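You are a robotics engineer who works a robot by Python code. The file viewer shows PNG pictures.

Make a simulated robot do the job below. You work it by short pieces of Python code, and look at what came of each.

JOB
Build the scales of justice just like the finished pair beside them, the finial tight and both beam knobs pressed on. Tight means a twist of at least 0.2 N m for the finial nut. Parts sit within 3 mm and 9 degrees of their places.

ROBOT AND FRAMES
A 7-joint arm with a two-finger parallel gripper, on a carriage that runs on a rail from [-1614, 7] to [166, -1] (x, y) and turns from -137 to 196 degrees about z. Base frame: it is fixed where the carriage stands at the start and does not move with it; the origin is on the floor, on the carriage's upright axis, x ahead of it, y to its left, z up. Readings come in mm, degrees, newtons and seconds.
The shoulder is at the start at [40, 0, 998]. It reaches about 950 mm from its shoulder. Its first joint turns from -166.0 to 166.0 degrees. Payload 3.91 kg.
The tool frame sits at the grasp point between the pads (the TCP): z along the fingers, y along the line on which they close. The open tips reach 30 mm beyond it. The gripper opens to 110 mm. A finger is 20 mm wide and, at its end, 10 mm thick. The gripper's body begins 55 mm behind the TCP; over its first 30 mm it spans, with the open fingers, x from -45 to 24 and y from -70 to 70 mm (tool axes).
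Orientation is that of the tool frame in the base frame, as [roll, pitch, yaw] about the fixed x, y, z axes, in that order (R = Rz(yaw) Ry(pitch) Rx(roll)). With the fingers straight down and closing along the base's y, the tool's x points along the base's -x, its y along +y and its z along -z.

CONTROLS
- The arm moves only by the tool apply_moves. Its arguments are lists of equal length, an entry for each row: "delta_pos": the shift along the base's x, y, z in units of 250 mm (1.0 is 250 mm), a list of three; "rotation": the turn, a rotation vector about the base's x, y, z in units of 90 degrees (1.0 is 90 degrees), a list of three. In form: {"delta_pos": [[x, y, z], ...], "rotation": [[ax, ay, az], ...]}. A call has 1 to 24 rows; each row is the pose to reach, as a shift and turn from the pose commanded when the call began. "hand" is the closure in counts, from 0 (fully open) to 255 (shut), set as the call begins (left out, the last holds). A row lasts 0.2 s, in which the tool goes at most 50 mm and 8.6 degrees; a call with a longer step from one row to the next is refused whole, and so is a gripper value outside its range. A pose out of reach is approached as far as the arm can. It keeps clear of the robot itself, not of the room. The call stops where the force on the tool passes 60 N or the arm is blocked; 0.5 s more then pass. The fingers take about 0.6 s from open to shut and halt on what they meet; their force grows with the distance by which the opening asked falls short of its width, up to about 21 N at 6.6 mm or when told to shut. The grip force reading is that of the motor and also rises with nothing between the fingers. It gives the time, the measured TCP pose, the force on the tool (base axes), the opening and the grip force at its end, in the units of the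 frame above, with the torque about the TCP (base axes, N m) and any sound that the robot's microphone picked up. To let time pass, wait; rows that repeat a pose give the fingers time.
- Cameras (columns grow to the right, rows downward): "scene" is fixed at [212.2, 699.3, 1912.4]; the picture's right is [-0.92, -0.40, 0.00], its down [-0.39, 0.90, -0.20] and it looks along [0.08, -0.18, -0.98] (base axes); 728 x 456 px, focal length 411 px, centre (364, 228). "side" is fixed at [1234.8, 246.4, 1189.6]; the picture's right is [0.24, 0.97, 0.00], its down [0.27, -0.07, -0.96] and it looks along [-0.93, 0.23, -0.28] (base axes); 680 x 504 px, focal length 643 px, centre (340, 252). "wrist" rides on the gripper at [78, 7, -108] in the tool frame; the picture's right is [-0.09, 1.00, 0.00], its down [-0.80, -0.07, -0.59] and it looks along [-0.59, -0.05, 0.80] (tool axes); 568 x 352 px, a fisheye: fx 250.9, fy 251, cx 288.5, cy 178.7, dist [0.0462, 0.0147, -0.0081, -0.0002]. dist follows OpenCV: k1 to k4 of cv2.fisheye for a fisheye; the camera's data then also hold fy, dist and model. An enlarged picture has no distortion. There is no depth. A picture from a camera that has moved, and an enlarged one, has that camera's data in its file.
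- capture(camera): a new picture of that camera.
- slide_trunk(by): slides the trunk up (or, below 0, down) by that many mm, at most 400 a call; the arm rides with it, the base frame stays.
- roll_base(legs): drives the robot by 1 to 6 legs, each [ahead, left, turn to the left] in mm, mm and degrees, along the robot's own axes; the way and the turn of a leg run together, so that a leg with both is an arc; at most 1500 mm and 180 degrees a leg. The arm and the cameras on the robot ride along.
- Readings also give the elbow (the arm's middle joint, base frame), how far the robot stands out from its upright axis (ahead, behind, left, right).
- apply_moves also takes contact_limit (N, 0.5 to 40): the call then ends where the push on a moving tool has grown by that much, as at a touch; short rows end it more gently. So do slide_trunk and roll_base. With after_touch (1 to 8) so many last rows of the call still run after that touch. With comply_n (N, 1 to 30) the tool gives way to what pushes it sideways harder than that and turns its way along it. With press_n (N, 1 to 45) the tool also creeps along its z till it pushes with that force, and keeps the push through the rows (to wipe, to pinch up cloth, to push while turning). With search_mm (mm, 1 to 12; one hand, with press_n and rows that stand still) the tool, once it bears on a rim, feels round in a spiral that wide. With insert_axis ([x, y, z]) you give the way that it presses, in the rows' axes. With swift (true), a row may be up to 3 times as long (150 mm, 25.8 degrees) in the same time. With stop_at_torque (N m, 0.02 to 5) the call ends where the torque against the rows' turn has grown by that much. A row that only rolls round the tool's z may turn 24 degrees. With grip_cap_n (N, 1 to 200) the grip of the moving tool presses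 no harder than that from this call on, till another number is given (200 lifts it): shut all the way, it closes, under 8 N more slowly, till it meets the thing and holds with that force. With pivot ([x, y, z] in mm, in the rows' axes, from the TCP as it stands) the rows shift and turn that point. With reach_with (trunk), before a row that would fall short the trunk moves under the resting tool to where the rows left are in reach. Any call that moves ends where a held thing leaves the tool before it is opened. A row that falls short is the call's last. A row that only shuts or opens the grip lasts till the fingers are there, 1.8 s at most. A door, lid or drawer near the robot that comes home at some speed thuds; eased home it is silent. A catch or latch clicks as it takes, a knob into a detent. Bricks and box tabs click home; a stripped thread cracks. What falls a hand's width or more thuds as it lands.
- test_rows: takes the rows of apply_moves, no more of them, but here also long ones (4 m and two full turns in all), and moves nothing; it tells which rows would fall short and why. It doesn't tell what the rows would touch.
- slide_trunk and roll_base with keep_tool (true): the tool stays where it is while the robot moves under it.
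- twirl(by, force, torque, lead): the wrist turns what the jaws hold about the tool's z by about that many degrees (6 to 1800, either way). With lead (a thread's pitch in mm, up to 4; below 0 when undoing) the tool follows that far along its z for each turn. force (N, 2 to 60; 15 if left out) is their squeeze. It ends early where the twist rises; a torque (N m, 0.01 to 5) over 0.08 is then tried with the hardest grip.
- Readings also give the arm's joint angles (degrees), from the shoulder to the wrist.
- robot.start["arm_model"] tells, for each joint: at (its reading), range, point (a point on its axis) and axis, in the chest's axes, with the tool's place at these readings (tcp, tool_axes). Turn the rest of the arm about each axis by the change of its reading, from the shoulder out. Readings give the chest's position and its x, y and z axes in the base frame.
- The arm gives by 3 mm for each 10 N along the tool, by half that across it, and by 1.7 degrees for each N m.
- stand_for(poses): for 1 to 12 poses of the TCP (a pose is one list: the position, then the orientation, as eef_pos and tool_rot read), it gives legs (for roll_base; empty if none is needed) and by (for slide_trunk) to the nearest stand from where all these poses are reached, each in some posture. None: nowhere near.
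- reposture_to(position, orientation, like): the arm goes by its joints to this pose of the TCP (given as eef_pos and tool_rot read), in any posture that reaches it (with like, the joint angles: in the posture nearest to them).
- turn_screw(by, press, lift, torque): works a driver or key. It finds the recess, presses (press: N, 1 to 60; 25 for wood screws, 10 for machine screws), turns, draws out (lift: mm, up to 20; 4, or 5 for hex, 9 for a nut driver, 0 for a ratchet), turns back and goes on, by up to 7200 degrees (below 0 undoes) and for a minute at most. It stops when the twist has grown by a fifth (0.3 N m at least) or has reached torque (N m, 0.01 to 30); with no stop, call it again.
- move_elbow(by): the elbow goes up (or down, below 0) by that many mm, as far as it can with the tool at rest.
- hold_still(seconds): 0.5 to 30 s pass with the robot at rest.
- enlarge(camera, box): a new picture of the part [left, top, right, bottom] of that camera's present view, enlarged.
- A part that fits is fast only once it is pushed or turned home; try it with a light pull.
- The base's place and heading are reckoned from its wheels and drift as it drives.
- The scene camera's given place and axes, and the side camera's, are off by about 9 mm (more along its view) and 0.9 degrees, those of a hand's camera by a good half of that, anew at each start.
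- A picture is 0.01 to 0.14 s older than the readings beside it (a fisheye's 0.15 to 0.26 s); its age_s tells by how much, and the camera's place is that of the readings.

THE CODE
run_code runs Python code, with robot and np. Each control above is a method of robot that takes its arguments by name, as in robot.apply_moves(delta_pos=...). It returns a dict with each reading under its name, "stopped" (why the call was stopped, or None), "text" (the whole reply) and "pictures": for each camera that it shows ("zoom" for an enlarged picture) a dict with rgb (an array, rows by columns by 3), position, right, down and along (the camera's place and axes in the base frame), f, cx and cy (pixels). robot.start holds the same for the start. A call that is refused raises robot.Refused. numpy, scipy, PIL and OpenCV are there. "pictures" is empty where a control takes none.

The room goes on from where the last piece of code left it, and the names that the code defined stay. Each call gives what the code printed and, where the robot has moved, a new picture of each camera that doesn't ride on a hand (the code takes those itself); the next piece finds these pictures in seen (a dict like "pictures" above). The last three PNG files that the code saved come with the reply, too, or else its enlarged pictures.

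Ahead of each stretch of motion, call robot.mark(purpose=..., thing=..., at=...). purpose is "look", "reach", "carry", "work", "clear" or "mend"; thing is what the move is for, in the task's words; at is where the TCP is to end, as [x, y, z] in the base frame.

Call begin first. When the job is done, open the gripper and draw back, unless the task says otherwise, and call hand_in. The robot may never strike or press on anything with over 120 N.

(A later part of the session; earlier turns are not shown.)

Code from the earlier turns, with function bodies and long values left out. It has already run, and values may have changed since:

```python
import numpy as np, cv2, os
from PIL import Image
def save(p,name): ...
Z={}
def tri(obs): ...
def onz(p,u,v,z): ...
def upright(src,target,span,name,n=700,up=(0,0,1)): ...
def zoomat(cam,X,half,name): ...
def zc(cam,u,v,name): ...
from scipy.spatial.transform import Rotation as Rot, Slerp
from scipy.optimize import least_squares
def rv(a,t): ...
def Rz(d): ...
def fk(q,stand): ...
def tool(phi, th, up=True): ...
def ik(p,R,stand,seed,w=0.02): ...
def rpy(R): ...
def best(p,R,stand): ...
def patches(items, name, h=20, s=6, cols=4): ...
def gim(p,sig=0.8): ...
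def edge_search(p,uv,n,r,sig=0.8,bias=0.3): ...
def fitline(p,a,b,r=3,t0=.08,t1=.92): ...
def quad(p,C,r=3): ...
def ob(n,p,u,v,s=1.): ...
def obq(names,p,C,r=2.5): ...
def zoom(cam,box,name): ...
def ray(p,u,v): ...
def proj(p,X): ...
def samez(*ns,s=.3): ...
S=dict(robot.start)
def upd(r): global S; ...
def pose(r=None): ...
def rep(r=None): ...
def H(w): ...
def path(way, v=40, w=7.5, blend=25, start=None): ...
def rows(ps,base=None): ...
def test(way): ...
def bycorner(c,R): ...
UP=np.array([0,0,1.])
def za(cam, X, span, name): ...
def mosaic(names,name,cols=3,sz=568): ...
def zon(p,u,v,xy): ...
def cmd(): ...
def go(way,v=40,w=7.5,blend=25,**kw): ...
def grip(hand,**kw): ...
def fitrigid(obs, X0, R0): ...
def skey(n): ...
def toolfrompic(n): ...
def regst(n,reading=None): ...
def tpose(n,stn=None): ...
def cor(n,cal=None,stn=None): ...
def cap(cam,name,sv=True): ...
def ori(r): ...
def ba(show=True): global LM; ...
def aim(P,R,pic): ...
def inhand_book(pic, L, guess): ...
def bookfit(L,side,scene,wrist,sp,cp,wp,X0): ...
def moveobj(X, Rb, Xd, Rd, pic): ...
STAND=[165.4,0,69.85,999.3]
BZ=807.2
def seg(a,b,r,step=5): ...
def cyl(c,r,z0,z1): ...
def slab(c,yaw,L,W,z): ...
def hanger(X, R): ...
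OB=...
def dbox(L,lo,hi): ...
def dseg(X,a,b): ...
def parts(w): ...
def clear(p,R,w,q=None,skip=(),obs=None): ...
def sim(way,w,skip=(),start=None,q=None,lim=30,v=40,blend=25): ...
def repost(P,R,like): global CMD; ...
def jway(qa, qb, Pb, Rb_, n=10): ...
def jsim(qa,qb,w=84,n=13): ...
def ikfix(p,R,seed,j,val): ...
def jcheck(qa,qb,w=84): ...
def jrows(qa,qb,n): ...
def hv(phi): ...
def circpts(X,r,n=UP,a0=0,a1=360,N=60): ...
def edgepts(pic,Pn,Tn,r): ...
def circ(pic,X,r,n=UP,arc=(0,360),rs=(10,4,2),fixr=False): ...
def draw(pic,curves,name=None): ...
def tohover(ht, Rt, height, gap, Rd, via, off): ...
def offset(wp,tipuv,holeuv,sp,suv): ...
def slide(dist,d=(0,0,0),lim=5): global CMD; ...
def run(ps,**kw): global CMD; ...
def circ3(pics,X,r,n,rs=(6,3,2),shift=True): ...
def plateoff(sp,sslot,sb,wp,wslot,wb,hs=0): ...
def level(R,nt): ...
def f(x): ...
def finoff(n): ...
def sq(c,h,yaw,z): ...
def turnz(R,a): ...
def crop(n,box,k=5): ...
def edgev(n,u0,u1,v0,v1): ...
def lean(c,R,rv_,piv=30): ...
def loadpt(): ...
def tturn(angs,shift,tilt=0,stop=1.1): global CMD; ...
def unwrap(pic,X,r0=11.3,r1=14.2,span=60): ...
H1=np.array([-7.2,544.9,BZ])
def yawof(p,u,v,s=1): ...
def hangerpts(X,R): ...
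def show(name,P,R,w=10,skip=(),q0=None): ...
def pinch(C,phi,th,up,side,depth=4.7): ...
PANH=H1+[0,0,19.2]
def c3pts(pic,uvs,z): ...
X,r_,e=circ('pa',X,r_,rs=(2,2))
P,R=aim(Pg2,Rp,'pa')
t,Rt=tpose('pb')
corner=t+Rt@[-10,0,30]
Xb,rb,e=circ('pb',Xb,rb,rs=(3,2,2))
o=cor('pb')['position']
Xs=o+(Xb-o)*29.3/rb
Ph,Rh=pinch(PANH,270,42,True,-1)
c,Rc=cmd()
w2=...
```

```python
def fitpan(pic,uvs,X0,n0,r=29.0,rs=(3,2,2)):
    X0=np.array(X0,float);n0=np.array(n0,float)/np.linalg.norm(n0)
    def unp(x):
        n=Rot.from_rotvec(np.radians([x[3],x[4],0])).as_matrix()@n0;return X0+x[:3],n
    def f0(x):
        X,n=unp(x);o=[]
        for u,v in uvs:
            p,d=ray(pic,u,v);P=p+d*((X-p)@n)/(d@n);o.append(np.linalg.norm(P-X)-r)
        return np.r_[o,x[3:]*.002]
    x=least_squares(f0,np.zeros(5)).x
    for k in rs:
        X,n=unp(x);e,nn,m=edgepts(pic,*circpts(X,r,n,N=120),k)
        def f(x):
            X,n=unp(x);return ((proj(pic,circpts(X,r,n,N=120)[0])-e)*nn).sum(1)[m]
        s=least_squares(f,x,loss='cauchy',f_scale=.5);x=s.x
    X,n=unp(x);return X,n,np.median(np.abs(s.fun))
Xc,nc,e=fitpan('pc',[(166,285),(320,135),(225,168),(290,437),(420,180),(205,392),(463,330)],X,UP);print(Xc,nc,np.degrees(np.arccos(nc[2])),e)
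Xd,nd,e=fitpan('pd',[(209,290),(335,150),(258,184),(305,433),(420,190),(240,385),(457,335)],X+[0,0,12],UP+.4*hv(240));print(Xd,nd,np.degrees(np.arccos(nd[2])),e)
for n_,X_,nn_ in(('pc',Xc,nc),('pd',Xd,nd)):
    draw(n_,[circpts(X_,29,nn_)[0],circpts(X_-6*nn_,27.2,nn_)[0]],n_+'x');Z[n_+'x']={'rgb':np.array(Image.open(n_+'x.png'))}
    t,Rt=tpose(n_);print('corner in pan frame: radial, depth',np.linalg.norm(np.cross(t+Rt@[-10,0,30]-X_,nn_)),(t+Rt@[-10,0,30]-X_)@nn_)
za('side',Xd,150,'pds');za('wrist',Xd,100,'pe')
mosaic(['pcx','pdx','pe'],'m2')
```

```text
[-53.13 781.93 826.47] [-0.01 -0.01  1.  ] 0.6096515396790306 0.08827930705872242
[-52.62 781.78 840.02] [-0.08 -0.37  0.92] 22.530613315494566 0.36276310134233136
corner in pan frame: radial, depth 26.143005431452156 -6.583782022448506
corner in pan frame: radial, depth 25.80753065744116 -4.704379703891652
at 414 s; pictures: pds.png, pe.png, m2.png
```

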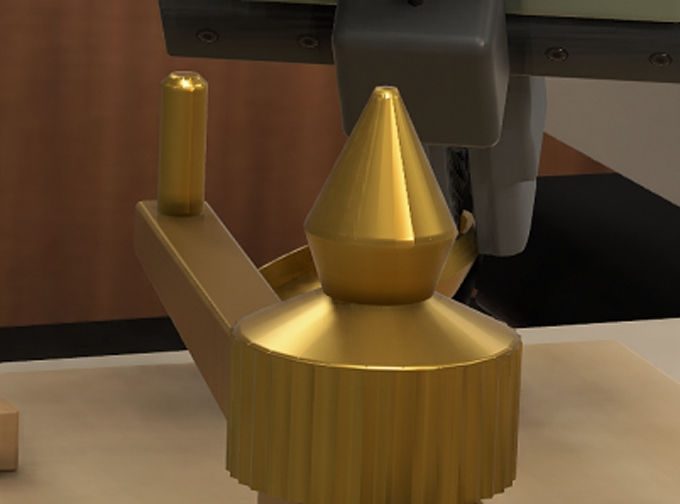

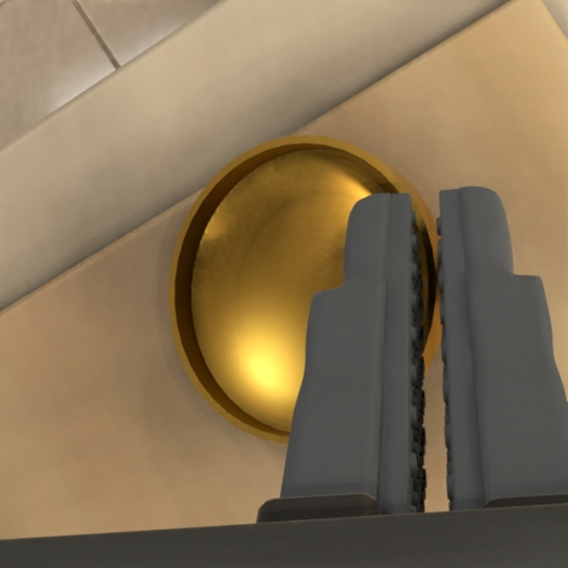

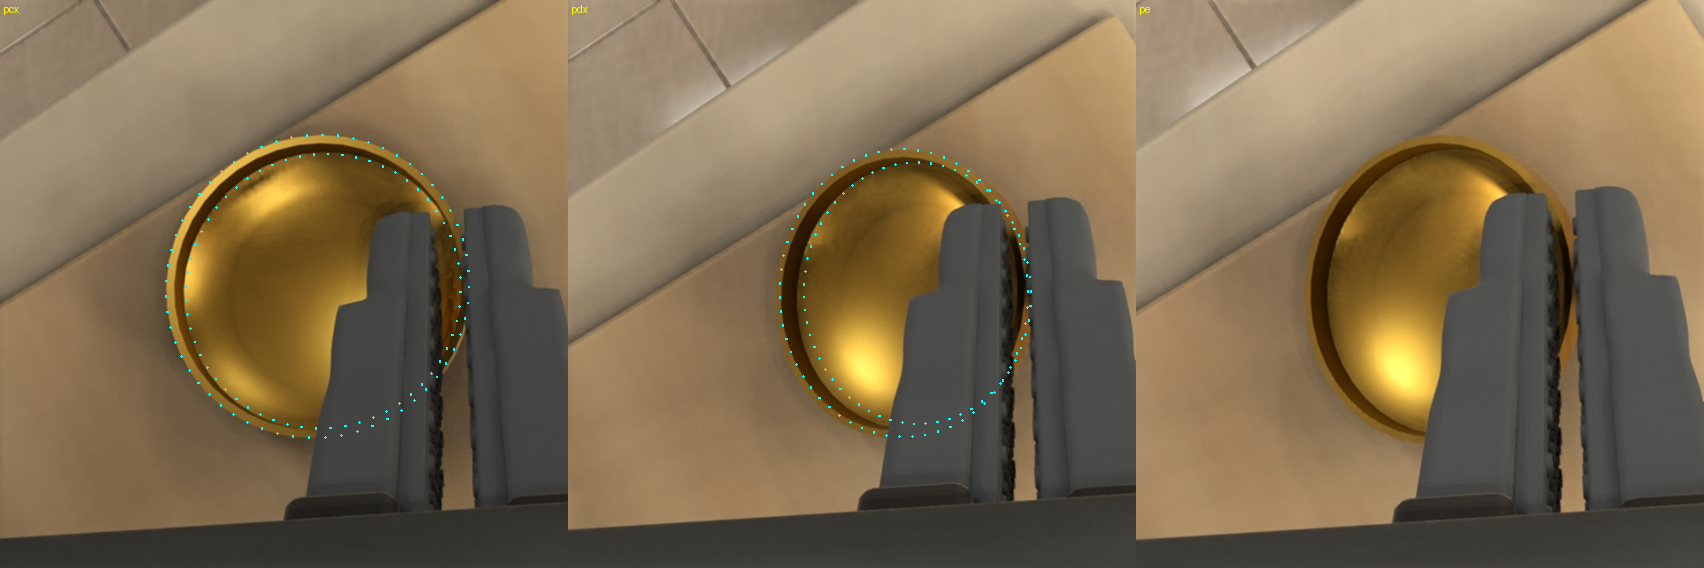

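```python
uv=proj('pe',circpts(Xd,29,nd,N=12)[0])
Xe,ne,e=fitpan('pe',[(174,290),(310,135),(225,172),(275,440),(395,172),(205,390),(436,330)],Xd,nd);print(Xe,ne,np.degrees(np.arccos(ne[2])),e)
t,Rt=tpose('pe');pt=(Xe-t)@Rt;nt=ne@Rt;print(pt,nt)
Rl=level(Rt,nt)
def panpts(X,n,r=29):
    o=[np.r_[p,3] for p in circpts(X-3*n,r-3,n,N=24)[0]]+[np.r_[p,3] for p in circpts(X-11*n,16,n,N=12)[0]]+[np.r_[p,2] for p in circpts(X-16.2*n,10.5,n,N=12)[0]]
    return np.array(o)
def held(way,pts_t,skip,start=None,blend=25):
    worst={}
    for i,(p,R) in enumerate(path(way,start=start or cmd(),blend=blend)):
        A=p+pts_t[:,:3]@R.T
        for n,o in OB.items():
            if n in skip: continue
            d=(np.linalg.norm(A[:,None]-o[None,:,:3],axis=2)-pts_t[:,3:4]-o[None,:,3]).min()
            if d<worst.get(n,(25,))[0]: worst[n]=(round(float(d),1),i)
    print('held part',worst)
PT=panpts(pt,nt)
off=t-cmd()[0];Roff=Rt@cmd()[1].T;print(off)
v=-(Rl@pt)+Rl@[-10,0,30];az=np.degrees(np.arctan2(v[1],v[0]));print('pinch azimuth',az)
def panpose(C,a):
    R=Rz(a-az)@Rl;return np.array(C)-R@pt,R
for a in(165,172,180,190):
    P_,R_=panpose(H1+[0,0,19.2],a);show(f'a {a} z {np.round(R_[:,2],2)}',P_,R_,10,('pan2',))
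```

```text
[-52.23 781.7  841.45] [-0.12 -0.38  0.92] 23.785519705388012 0.47768136887600793
[-10.39 -25.56  33.87] [ 0.55 -0.39 -0.74]
[-1.88  1.59  2.78]
pinch azimuth 54.09915865440446
a 165 z [ 0.2  -0.65 -0.74] [-43.  67.  -3.  48.   5. 108.  38.] {'h1': (9, 'tip-')}
a 172 z [ 0.27 -0.62 -0.74] [-45.  66.  -3.  49.   2. 107.  33.] {'h1': (9, 'tip-')}
a 180 z [ 0.36 -0.57 -0.74] [-47.  65.  -4.  51.  -2. 106.  27.] {'h1': (9, 'tip-')}
a 190 z [ 0.45 -0.5  -0.74] [-49.  63.  -4.  56.  -7. 102.  20.] {'h1': (9, 'tip-')}
at 414 s; pictures: none, as the robot has not moved
```

```python
def tocmd(P_,R_): return P_-off,Roff.T@R_
CH=H1+[0,0,19.2]
way=[tocmd(*panpose(Xe+[-5,-15,25],az+3)),tocmd(*panpose([-78,680,885],88)),tocmd(*panpose([-82,590,870],145)),tocmd(*panpose(CH+[-66,0,26],187)),tocmd(*panpose(CH+[-10,0,17],190)),tocmd(*panpose(CH+[0,0,12],190))]
q=sim(way,3,lim=30,skip=('pan2',),blend=18);held(way,PT,('pan2',),blend=18);test(way)
```

```text
24 rows; ik err 24.1 margin 0 jump 22 q [-49.35  61.98  -4.4   56.36  -6.79 102.86  19.58] {'h1': (15.7, 'body', 23)}
held part {'h1': (7.6, 23)}
would fall short: row 1, 2, 3, 4, 5, 6 (row 1: the arm is stretched; short by 2.0 mm and 5.0 degrees; another posture of the arm reaches the last pose; with reach_with the robot looks for a place from which the rows are in reach)
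at 414 s; pictures: scene, side
```

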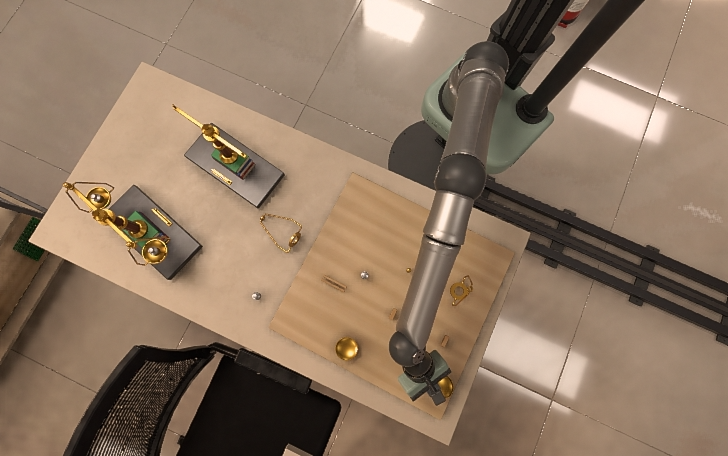

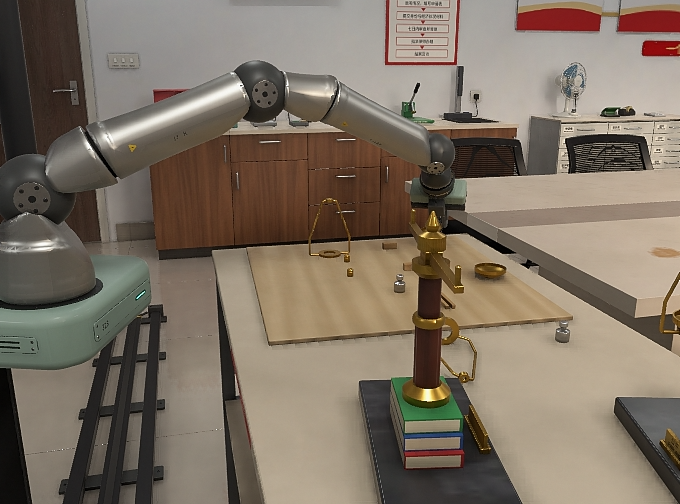

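```python
def partpose(C,a,k):
    R=Rz(a-az)@Rot.from_rotvec(k*Rot.from_matrix(Rl@Rt.T).as_rotvec()).as_matrix()@Rt;return np.array(C)-R@pt,R
way=[tocmd(*partpose(Xe+[-5,-25,30],az,0)),tocmd(*partpose([-70,640,905],66,.35)),tocmd(*partpose([-78,545,895],105,.85)),tocmd(*panpose([-78,528,872],160)),tocmd(*panpose(CH+[-62,0,26],188)),tocmd(*panpose(CH+[-10,0,17],190)),tocmd(*panpose(CH+[0,0,12],190))]
q=sim(way,3,lim=40,skip=('pan2',),blend=18);held(way,PT,('pan2',),blend=18);test(way)
qq=np.array(S['joint angles'])
for p_,R_ in path(way,start=cmd(),blend=18):
    qq,e=ik(p_,R_,STAND,qq,w=.05);print(np.round(qq),round(e,1),{n:(round(float(d)),k) for n,(d,k) in clear(p_,R_,3,qq,('pan2',)).items() if d<45})
```

```text
24 rows; ik err 0.5 margin 0 jump 9 q [-45.21  61.98   4.59  56.36 -12.85 103.52  23.47] {'h1': (15.7, 'body', 23)}
held part {'h1': (7.6, 23)}
every row is in reach
[-26.  59.   3.  57.  45.  45. 100.] 0.0 {}
[-26.  54.   4.  64.  45.  44.  98.] 0.0 {}
[-25.  50.   6.  71.  45.  47.  96.] 0.0 {}
[-24.  46.   7.  76.  45.  50.  94.] 0.0 {}
[-24.  44.   8.  79.  43.  54.  93.] 0.0 {}
[-24.  45.   8.  77.  41.  60.  91.] 0.0 {}
[-25.  47.   9.  75.  38.  66.  90.] 0.0 {'h1': (44, 'body')}
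[-26.  48.   9.  72.  35.  72.  88.] 0.0 {'h1': (42, 'body')}
[-27.  50.  10.  70.  32.  77.  86.] 0.0 {'h1': (40, 'body')}
[-28.  52.  10.  67.  29.  83.  84.] 0.0 {'h1': (35, 'motor')}
[-29.  54.  11.  64.  26.  88.  82.] 0.0 {'h1': (36, 'body')}
[-31.  56.  11.  60.  23.  92.  78.] 0.0 {'h1': (35, 'body')}
[-33.  58.  11.  56.  20.  97.  75.] 0.0 {'h1': (34, 'body')}
[-35.  61.  11.  52.  16. 101.  71.] 0.0 {'h1': (34, 'body')}
[-37.  63.  11.  48.  13. 105.  67.] 0.0 {'h1': (35, 'body')}
[-39.  65.  11.  45.   9. 109.  62.] 0.0 {'h1': (38, 'body')}
[-41.  66.  11.  42.   6. 112.  58.] 0.0 {'h1': (43, 'body')}
[-43.  68.  11.  40.   2. 114.  52.] 0.0 {}
[-45.  69.  10.  39.  -2. 115.  45.] 0.3 {}
[-47.  69.   6.  39.  -3. 115.  38.] 0.5 {}
[-49.  69.   6.  39.  -8. 114.  31.] 0.0 {}
[-48.  66.   5.  45. -11. 110.  27.] 0.0 {}
[-46.  63.   5.  54. -12. 105.  24.] 0.0 {'h1': (24, 'body')}
[-45.  62.   5.  56. -13. 104.  23.] 0.0 {'h1': (16, 'body')}
at 414 s; pictures: scene, side
```

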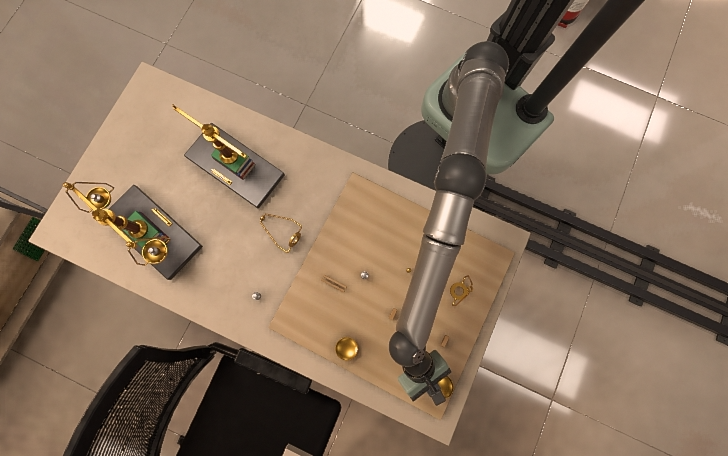

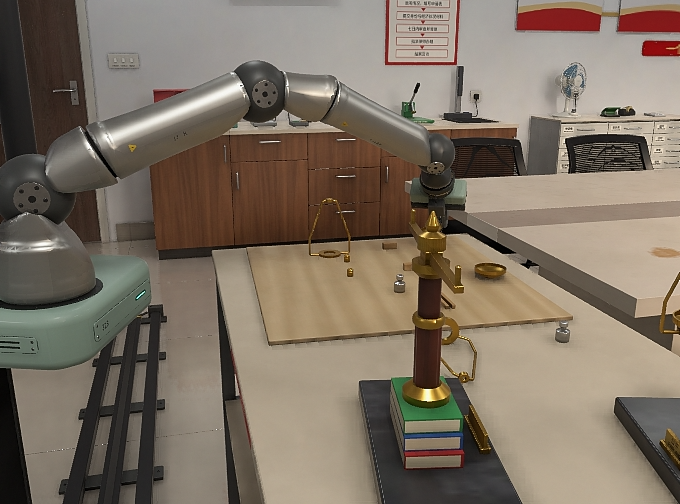

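```python
way=[tocmd(*partpose(Xe+[-5,-25,30],az,0)),tocmd(*partpose([-66,630,905],66,.3)),tocmd(*partpose([-68,530,895],105,.65)),tocmd(*partpose([-62,510,876],160,.85)),tocmd(*panpose(CH+[-42,-6,25],192))]
q=sim(way,3,lim=40,skip=('pan2',),blend=18);held(way,PT,('pan2',),blend=18)
qq=np.array(S['joint angles']);j6=[]
for p_,R_ in path(way,start=cmd(),blend=18):
    qq,e=ik(p_,R_,STAND,qq,w=.05);j6.append(round(qq[5]))
print(j6)
if max(j6)<=111:
    robot.mark(purpose='carry',thing='pan',at=panpose(CH,192)[0].tolist())
    go(way,v=36,w=7,blend=18)
    Xp=pose()[0]+pose()[1]@pt
    za('wrist',Xp+[20,0,0],170,'pf');za('side',H1+[0,0,35],150,'pfs');za('wrist',Xp,100,'pg')
```

```text
23 rows; ik err 0.0 margin 6 jump 7 q [-45.81  64.12  12.61  50.7  -17.39 108.4   27.49] {'h1': (22.0, 'motor', 10)}
held part {'h1': (16.3, 19)}
[45, 44, 46, 48, 51, 56, 61, 66, 71, 76, 81, 85, 89, 94, 97, 101, 104, 106, 108, 109, 109, 109, 108]
t 420.2 pos [-87.6 538.9 870.5] rot [-153.3  -33.8  -88.6] F [-0.2  0.7 -1.1] T [0.01, 0.04, 0.04] w 3.3 ff 20.6 q [-45.9  64.1  12.8  50.4 -17.6 108.4  27. ] stop None
    joints allow a turn about the tool's z of: [160.0, -210.0]
   err [-1.89  0.55  1.07] [0.1  0.46 0.48]
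at 420 s; pictures: scene, side, pf.png, pfs.png, pg.png
```

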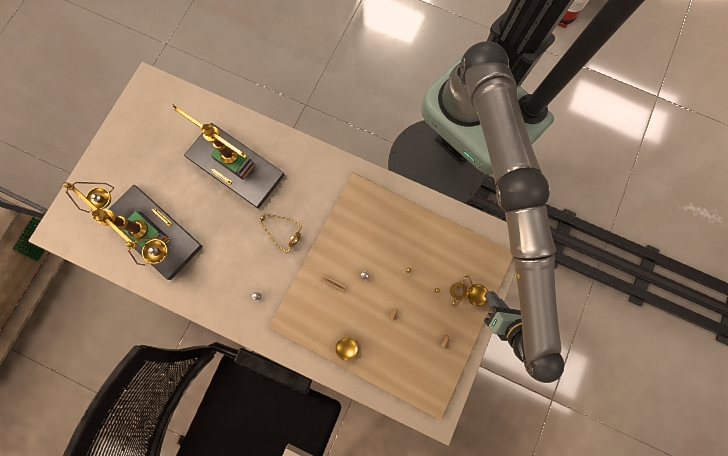

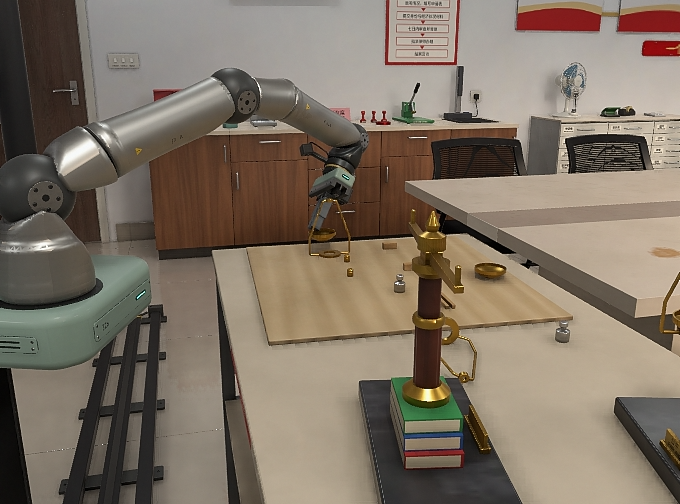

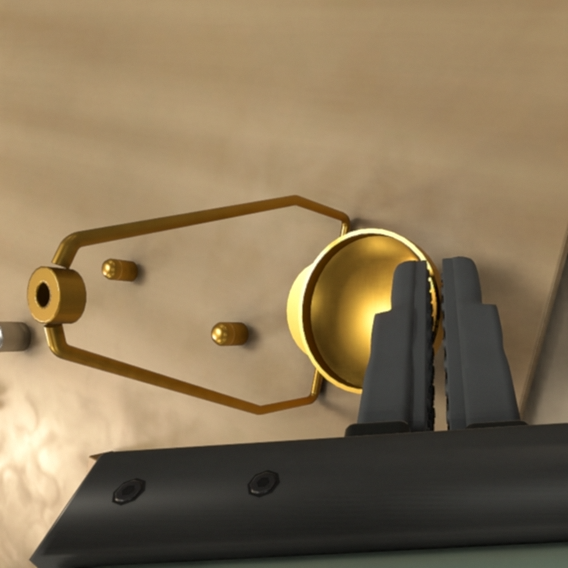

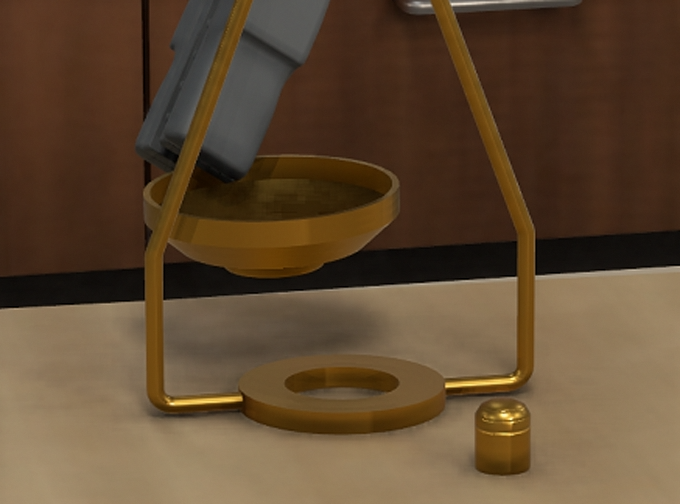

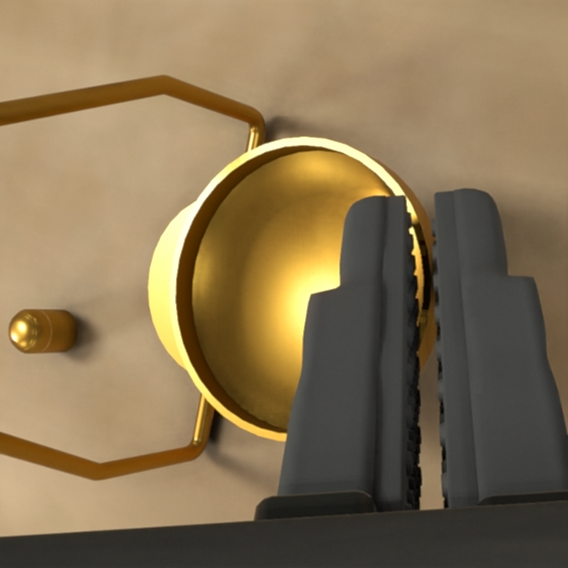

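```python
za('scene',H1+[-20,0,30],170,'pfc')
def fitmulti(pics,X0,n0,circles,rs=(6,3,2),fixn=False):
    # circles: (radius, height along n, pictures that show it)
    X0=np.array(X0,float);n0=np.array(n0,float)/np.linalg.norm(n0);x=np.zeros(5)
    def unp(x): return X0+x[:3],(n0 if fixn else Rot.from_rotvec(np.radians([x[3],x[4],0])).as_matrix()@n0)
    for k in rs:
        X,n=unp(x);E=[(p,r,h,arc,*edgepts(p,*circpts(X+h*n,r,n,*arc,N=90),k)) for r,h,ps in circles for p,arc in ps]
        def f(x):
            X,n=unp(x);return np.concatenate([((proj(p,circpts(X+h*n,r,n,*arc,N=90)[0])-e)*nn).sum(1)[m] for p,r,h,arc,e,nn,m in E]+[x[3:]*.01])
        s=least_squares(f,x,loss='cauchy',f_scale=.6);x=s.x
    return (*unp(x),np.median(np.abs(s.fun)))
t,Rt=tpose('pg');X0=t+Rt@pt;print(X0,Rt@nt)
Xs,ns,e=fitpan('pfs',[(143,195),(400,186),(290,154),(200,163)],X0,UP,rs=(3,2));print('side only',Xs,ns,e)
draw('pfc',[circpts(X0,29)[0],circpts(H1+[0,0,5],23)[0],circpts(H1+[0,0,5],12.75)[0]],'d1')
draw('pfs',[circpts(X0,29)[0],circpts(X0-[0,0,18.2],11.8)[0],circpts(H1+[0,0,5],23)[0],circpts(H1+[0,0,5],12.75)[0]],'d2')
draw('pg',[circpts(X0,29)[0],circpts(H1+[0,0,5],23)[0],OB['h1'][:,:3]],'d3')
```

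```text
[-48.56 538.4  848.7 ] [0.01 0.01 1.  ]
side only [-47.73 538.67 847.25] [-0.   -0.03  1.  ] 0.21269783415024096
at 420 s; pictures: d1.png, d2.png, d3.png
```

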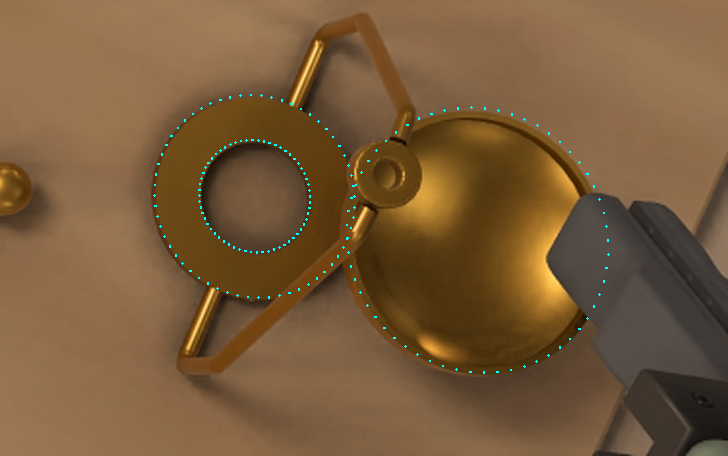

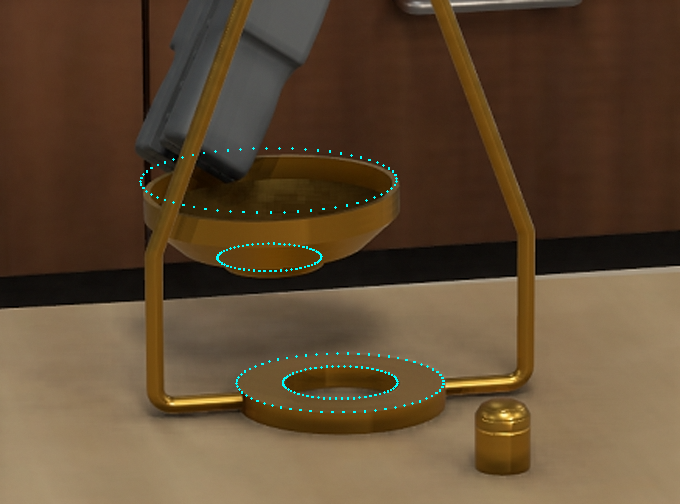

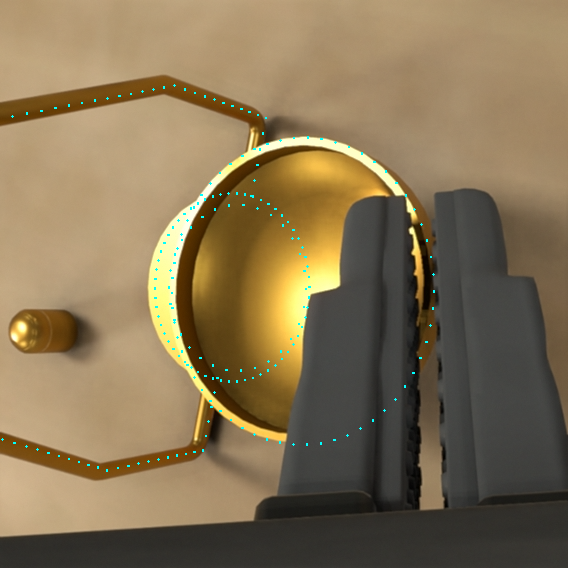

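```python
A=(0,360)
RX,_,e=fitmulti(None,H1+[0,0,5],UP,[(23,0,[('pfc',A),('pfs',A)]),(12.75,0,[('pfc',A),('pfs',A)])],fixn=True,rs=(4,2));print('ring',RX,e)
PX,pn,e=fitmulti(None,Xs,ns,[(29,0,[('pfc',A),('pfs',A)])],rs=(4,2,2));print('pan',PX,pn,e)
c,Rc=cmd()
# true pose of the pan relative to the commanded pose
def carryto(C,PX,pn,c,Rc,k=1):
    a=np.cross(pn,UP);Q=Rot.from_rotvec(k*a/np.linalg.norm(a)*np.arccos(pn[2])).as_matrix()
    return np.array(C)+Q@(c-PX),Q@Rc
tg=RX+[0,0,18.2+4]
P,R=carryto(tg,PX,pn,c,Rc,.8)
way=[(P+[-12,0,9],R),(P+[-1,0,3],R),(P,R)];sim(way,3,lim=20,skip=('pan2',),blend=8)
go(way,v=18,blend=8)
za('side',H1+[0,0,15],100,'phs');za('scene',H1+[0,0,15],120,'phc');za('wrist',H1+[0,0,15],120,'ph')
PX2,pn2,e=fitmulti(None,tg,UP,[(29,0,[('phc',A),('phs',A)])],rs=(12,6,3,2));print('pan',PX2,pn2,e,'stub off',PX2-18.2*pn2-RX)
draw('phs',[circpts(PX2,29,pn2)[0],circpts(PX2-18.2*pn2,11.8,pn2)[0],circpts(RX,12.75)[0]],'d2');draw('phc',[circpts(PX2,29,pn2)[0]],'d1')
```

```text
ring [ -7.53 545.18 812.03] 0.18164861454861359
pan [-48.79 538.73 847.  ] [-0.   -0.04  1.  ] 0.26447256763169946
3 rows; ik err 0.0 margin 7 jump 2 q [-42.18  63.15  12.08  55.3  -18.52 105.78  24.4 ] {'h1': (17.1, 'tip+', 2)}
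t 421.6 pos [-44.6 546.  858.3] rot [-153.2  -35.3  -88.9] F [-0.6 -0.6 -0.2] T [0.01, 0.04, 0.0] w 3.3 ff 20.9 q [-42.2  63.   12.   55.3 -18.4 105.5  24.2] stop None
    joints allow a turn about the tool's z of: [180.0, -210.0]
   err [-0.15  0.56  1.62] [0.23 0.33 0.23]
pan [ -7.95 545.76 833.71] [-0.   -0.01  1.  ] 0.35295256671429 stub off [-0.42  0.73  3.49]
at 422 s; pictures: scene, side, ph.png, d2.png, d1.png
```

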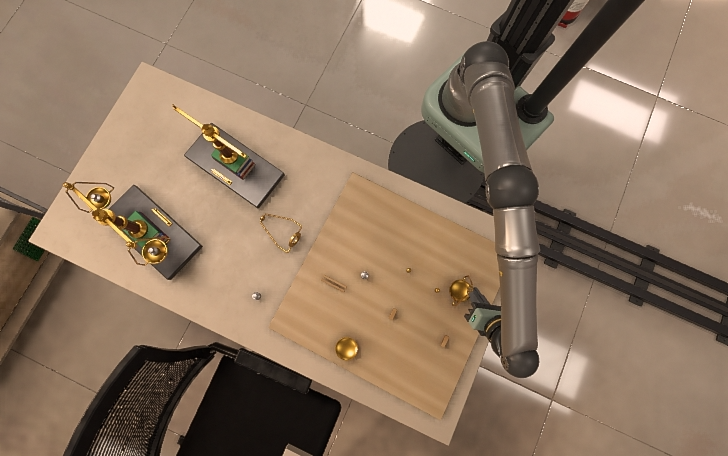

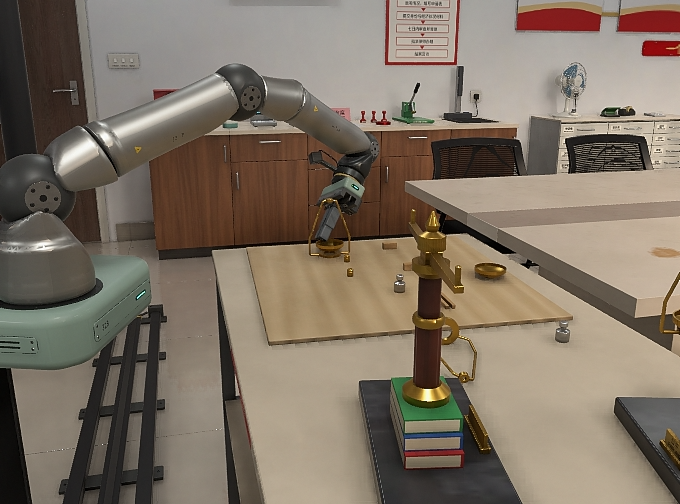

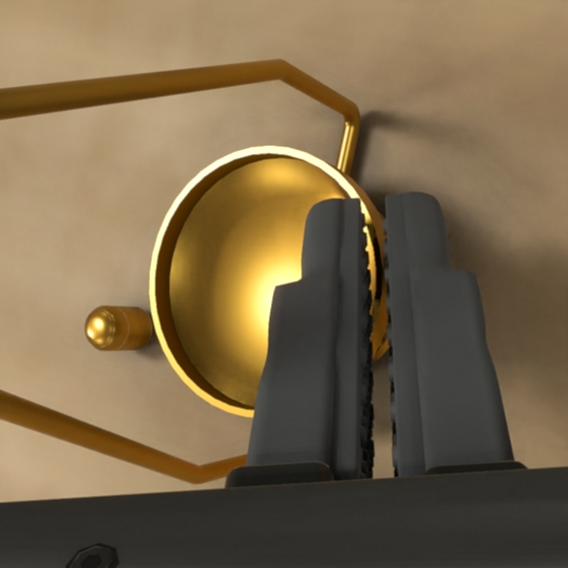

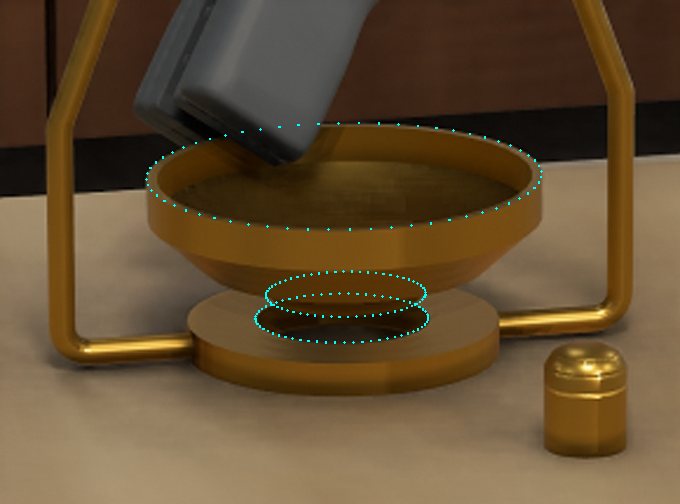

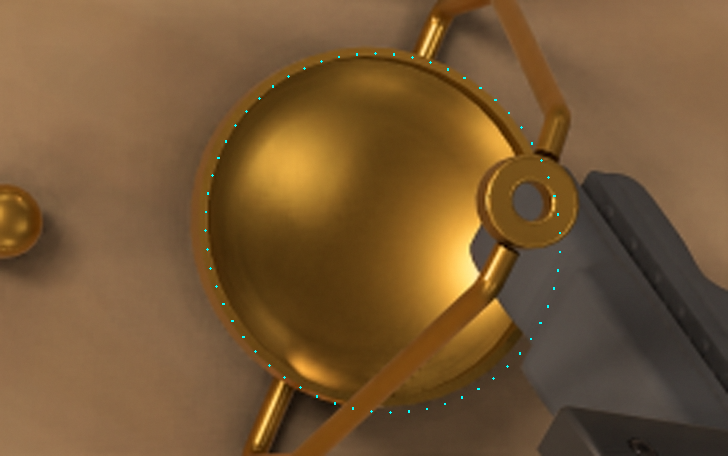

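```python
PX3,pn3,e=fitmulti(None,PX2+[1.3,0,0],UP,[(29,0,[('phs',A),('phc',(90,200))]),(27.2,0,[('phc',(-90,90))])],rs=(3,2,2));print('pan',PX3,pn3,e,'stub off',PX3-18.2*pn3-RX)
draw('phc',[circpts(PX3,29,pn3)[0],circpts(PX3,27.2,pn3)[0]],'d1')
t,Rt=tpose('ph');PW,_,e=fitmulti(None,t+Rt@pt,pn3,[(29,0,[('ph',A)])],rs=(6,3,2),fixn=True);print('wrist pan',PW,e)
hk=np.array([[0,-42,36.5],[0,-42,3],[0,42,36.5]])
obs=[(283,68),(352,115),(200,472)]
dz=PW[2]-PX3[2]
W=[onz('ph',u,v,RX[2]-5+h[2]+dz) for (u,v),h in zip(obs,hk)];print(W,(W[0]+W[2])/2-PW)
draw('ph',[circpts(PW,29,pn3)[0]],'d2')
```

```text
pan [ -6.12 545.48 834.22] [-0.   -0.01  1.  ] 0.4029066336434876 stub off [1.41 0.43 3.99]
wrist pan [ -4.73 544.84 832.68] 0.4975823562386328
[array([ -6.05, 500.3 , 841.99]), array([ -5.71, 501.71, 808.49]), array([ -4.45, 585.73, 841.99])] [-0.51 -1.83  9.31]
at 422 s; pictures: d1.png, d2.png
```

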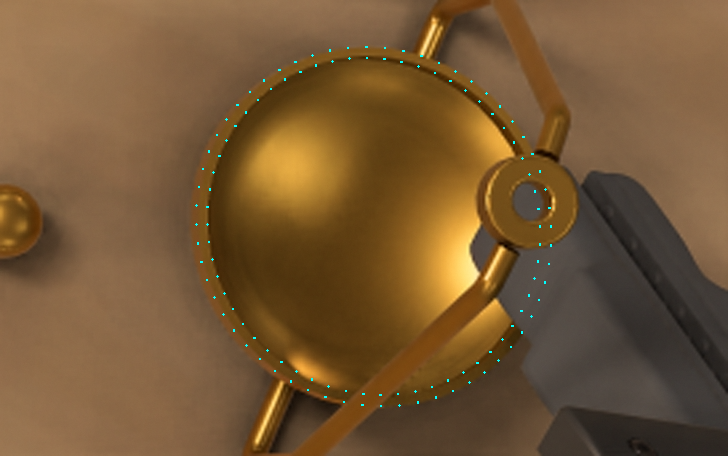

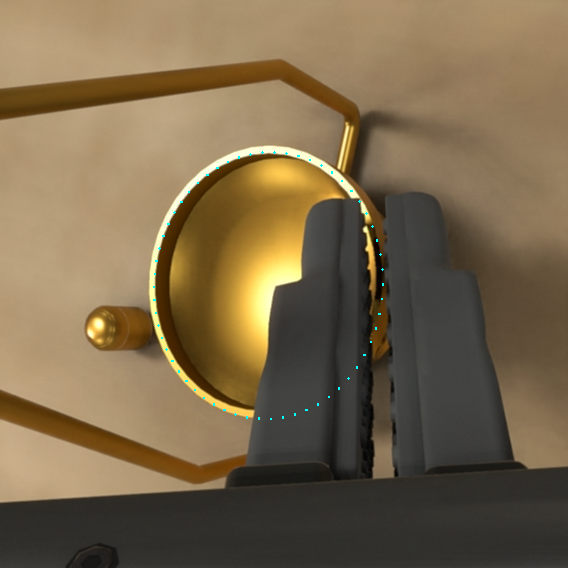

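```python
c,Rc=cmd();d=np.array([-1.0,-.35,0])
run([(c+d*.7+[0,0,-1],Rc),(c+d+[0,0,-2.5],Rc)]+[(c+d+[0,0,-k],Rc) for k in (4,5.5,7,8)],contact_limit=3)
za('side',H1+[0,0,15],100,'pis');za('scene',H1+[0,0,15],120,'pic')
PX4,pn4,e=fitmulti(None,PX3+d-[0,0,7.5],UP,[(29,0,[('pis',A),('pic',(90,200))]),(27.2,0,[('pic',(-90,90))])],rs=(5,3,2));print('pan',PX4,pn4,e,'stub off',PX4-18.2*pn4-RX)
draw('pis',[circpts(PX4,29,pn4)[0],circpts(RX,23)[0]],'d2');draw('pic',[circpts(PX4,29,pn4)[0],circpts(PX4,27.2,pn4)[0]],'d1')
```

```text
t 423.1 pos [-45.5 545.8 849.4] rot [-153.3  -35.3  -89. ] F [ 0.   0.6 -0.7] T [-0.03, 0.04, 0.01] w 3.3 ff 21.0 q [-42.3  63.6  11.9  55.2 -18.3 105.   24.4] stop None
    joints allow a turn about the tool's z of: [180.0, -210.0]
   err [-0.05  0.71  0.72] [0.23 0.41 0.07]
pan [ -7.57 544.88 826.84] [ 0.   -0.01  1.  ] 0.3204986516781463 stub off [-0.07 -0.15 -3.39]
at 423 s; pictures: scene, side, pic.png, d2.png, d1.png
```

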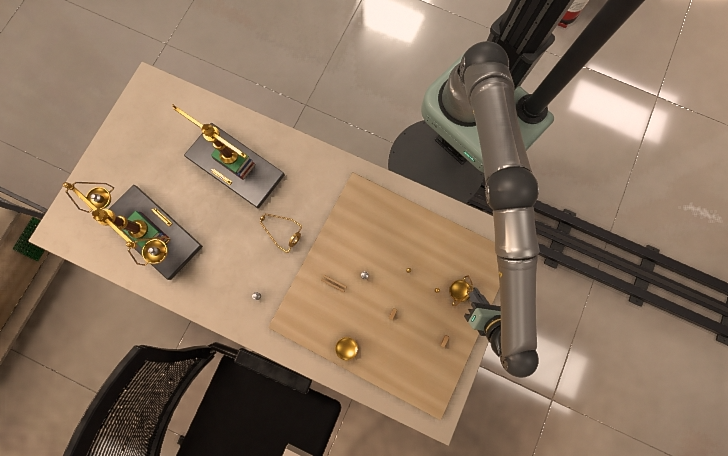

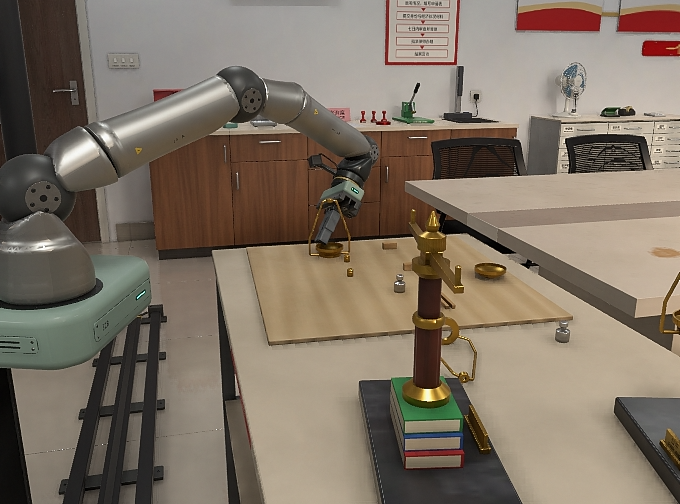

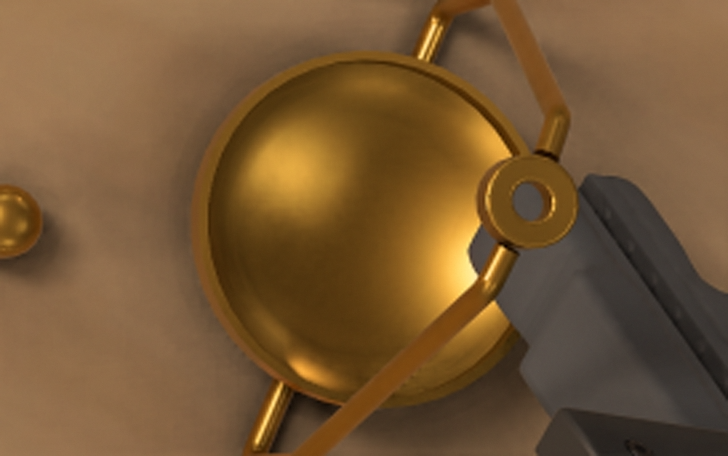

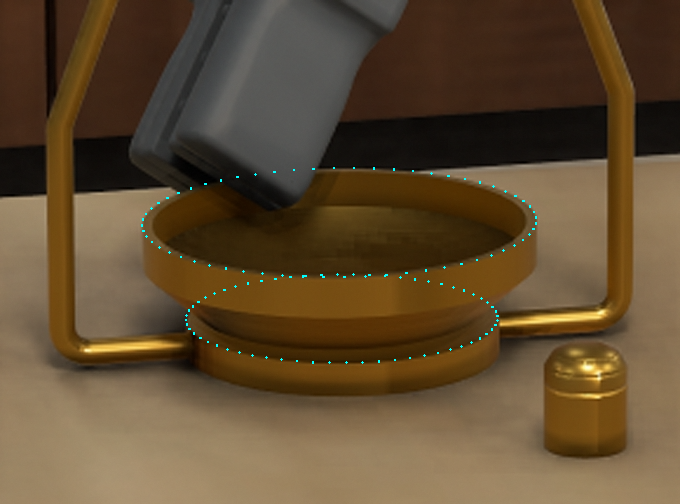

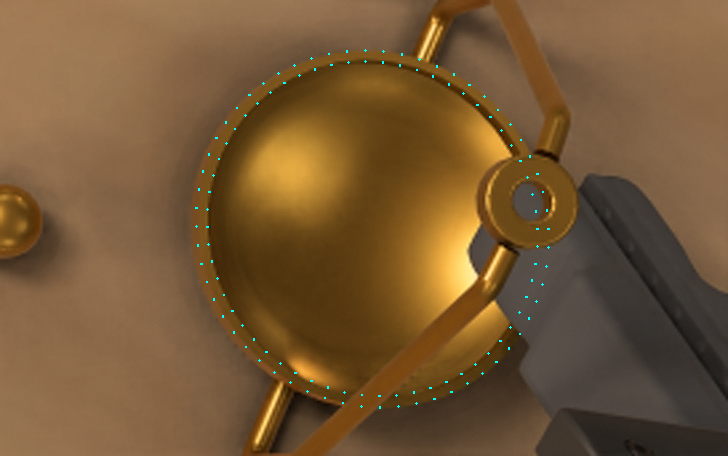

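```python
c,Rc=cmd()
robot.mark(purpose='clear',thing='pan',at=(c+[-32,14,45]).tolist())
run([(c+[0,0,-.6],Rc),(c+[0,0,-.6],Rc)],hand=H(10))
OB['pan2']=panpts(RX+[0,0,14],UP);OB['h1']=hangerpts(RX-[0,0,5],Rz(-1))
W1=np.array([239,610.2,BZ]);Rw=tool(178,50);Pw=bycorner(W1+[0,0,19.5],Rw)
ex=[(c+[-.5,0,7],Rc),(c+[-12,5,24],Rc),(c+[-32,12,48],Rc)]
way=[(np.array([-70,555,965.]),tool(285,30)),(np.array([-10,565,1005.]),tool(250,25)),(np.array([140,595,960.]),tool(200,38)),(Pw+[5,0,45],Rw),(Pw+[4,0,24],Rw)]
sim(ex+way,10,lim=30,blend=15);sim(ex+way+[(Pw,Rw)],20,lim=30,blend=15)
go(ex[:1],v=10)
za('side',H1+[0,0,15],100,'pjs');za('scene',H1+[0,0,15],120,'pjc')
PX5,pn5,e=fitmulti(None,PX4-[0,0,1],UP,[(29,0,[('pjs',A),('pjc',(90,200))]),(27.2,0,[('pjc',(-90,90))])],rs=(5,3,2));print('pan',PX5,pn5,e,'stub off',PX5-18.2*pn5-RX)
```

```text
t 423.9 pos [-46.1 545.4 848.5] rot [-153.3  -35.3  -89. ] F [0.4 0.  0.3] T [0.01, 0.01, -0.02] w 10.4 ff 0.0 q [-42.3  63.7  11.9  55.2 -18.3 104.8  24.4] stop None
    joints allow a turn about the tool's z of: [180.0, -210.0]
   err [-0.65  0.31  0.42] [0.23 0.41 0.07]
22 rows; ik err 0.0 margin 2 jump 8 q [ 7.5  50.34  7.84 80.35 41.92 75.04 49.66] {'w1': (12.8, 'tip+', 21), 'pan2': (7.6, 'tip+', 0), 'h1': (22.1, 'tip+', 0)}
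23 rows; ik err 0.0 margin 2 jump 8 q [ 7.26 52.41  7.97 80.75 42.19 73.03 48.14] {'w1': (0.0, 'tip+', 22), 'pan2': (10.0, 'tip+', 0), 'h1': (21.7, 'tip-', 0)}
t 424.7 pos [-47.3 546.3 857.4] rot [-153.3  -35.2  -89. ] F [ 0.4 -0.2  0.3] T [-0.02, -0.02, 0.01] w 10.4 ff 0.2 q [-42.4  63.2  11.9  54.7 -18.2 105.8  24.3] stop None
    joints allow a turn about the tool's z of: [180.0, -210.0]
   err [-1.35  1.21  1.72] [0.33 0.41 0.07]
pan [ -7.64 545.01 825.27] [0. 0. 1.] 0.30864400301302086 stub off [-0.13 -0.22 -4.96]
at 425 s; pictures: scene, side, pjs.png, pjc.png
```

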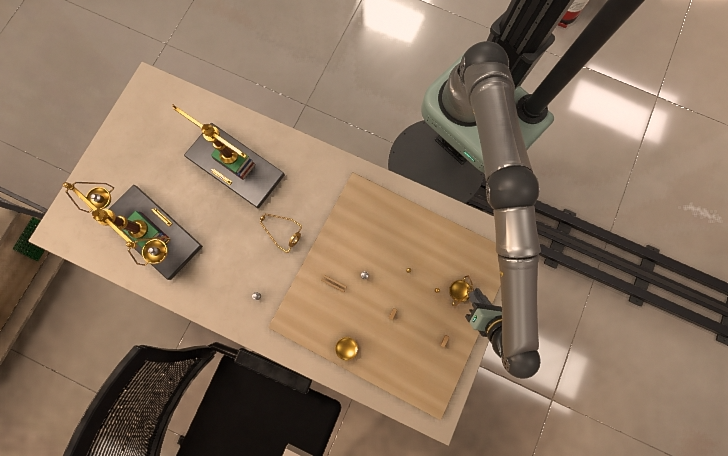

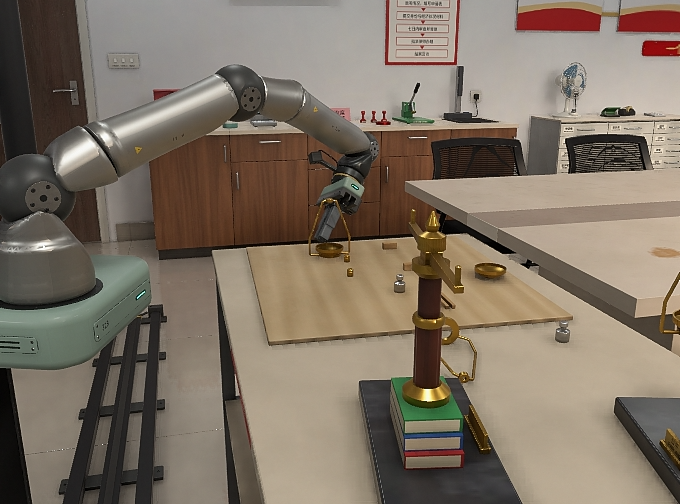

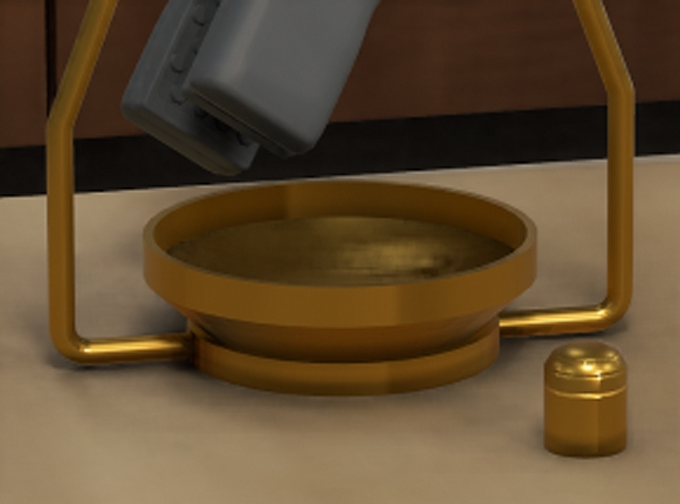

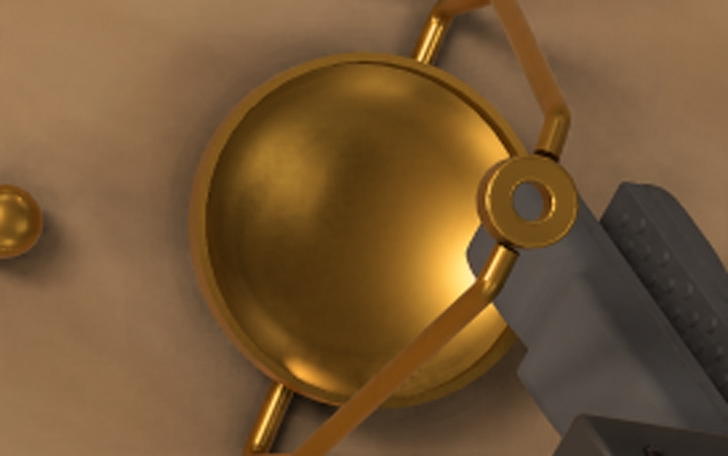

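```python
c,Rc=cmd()
def mix(R0,R1,k): return Rot.from_rotvec(k*Rot.from_matrix(R1@R0.T).as_rotvec()).as_matrix()@R0
Rm=tool(275,25)
way=[(c+[-12,-2,14],Rc),(c+[-28,-8,45],mix(Rc,Rm,.35)),(np.array([-68,540,965.]),Rm),(np.array([-10,555,1005.]),tool(245,25)),(np.array([140,595,960.]),tool(200,38)),(Pw+[5,0,45],Rw),(Pw+[4,0,24],Rw)]
q=sim(way,22,lim=30,blend=15)
robot.mark(purpose='reach',thing='weight',at=Pw.tolist())
go(way,blend=15,hand=H(22))
za('wrist',W1+[0,0,25],70,'wa1');za('side',W1+[0,0,30],90,'wa1s')
t,Rt=tpose('wa1');print(t,cmd()[0])
```

```text
20 rows; ik err 0.0 margin 8 jump 5 q [ 7.31 50.32  7.54 80.35 42.12 75.15 49.54] {'w1': (12.9, 'tip-', 19), 'pan2': (16.0, 'tip-', 0), 'h1': (19.7, 'tip-', 0)}
t 429.0 pos [259.3 609.1 878.8] rot [179.7 -49.8 178.4] F [ 0.4 -0.3  0.2] T [0.0, 0.02, -0.04] w 22.3 ff 0.1 q [ 7.2 50.   7.5 80.3 42.1 75.1 49.6] stop None
    joints allow a turn about the tool's z of: [130.0, -280.0]
   err [-0.24 -0.52  1.16] [ 0.19 -0.21  0.17]
[259.11 609.31 879.66] [259.54 609.62 877.64]
at 429 s; pictures: scene, side, wa1.png, wa1s.png
```

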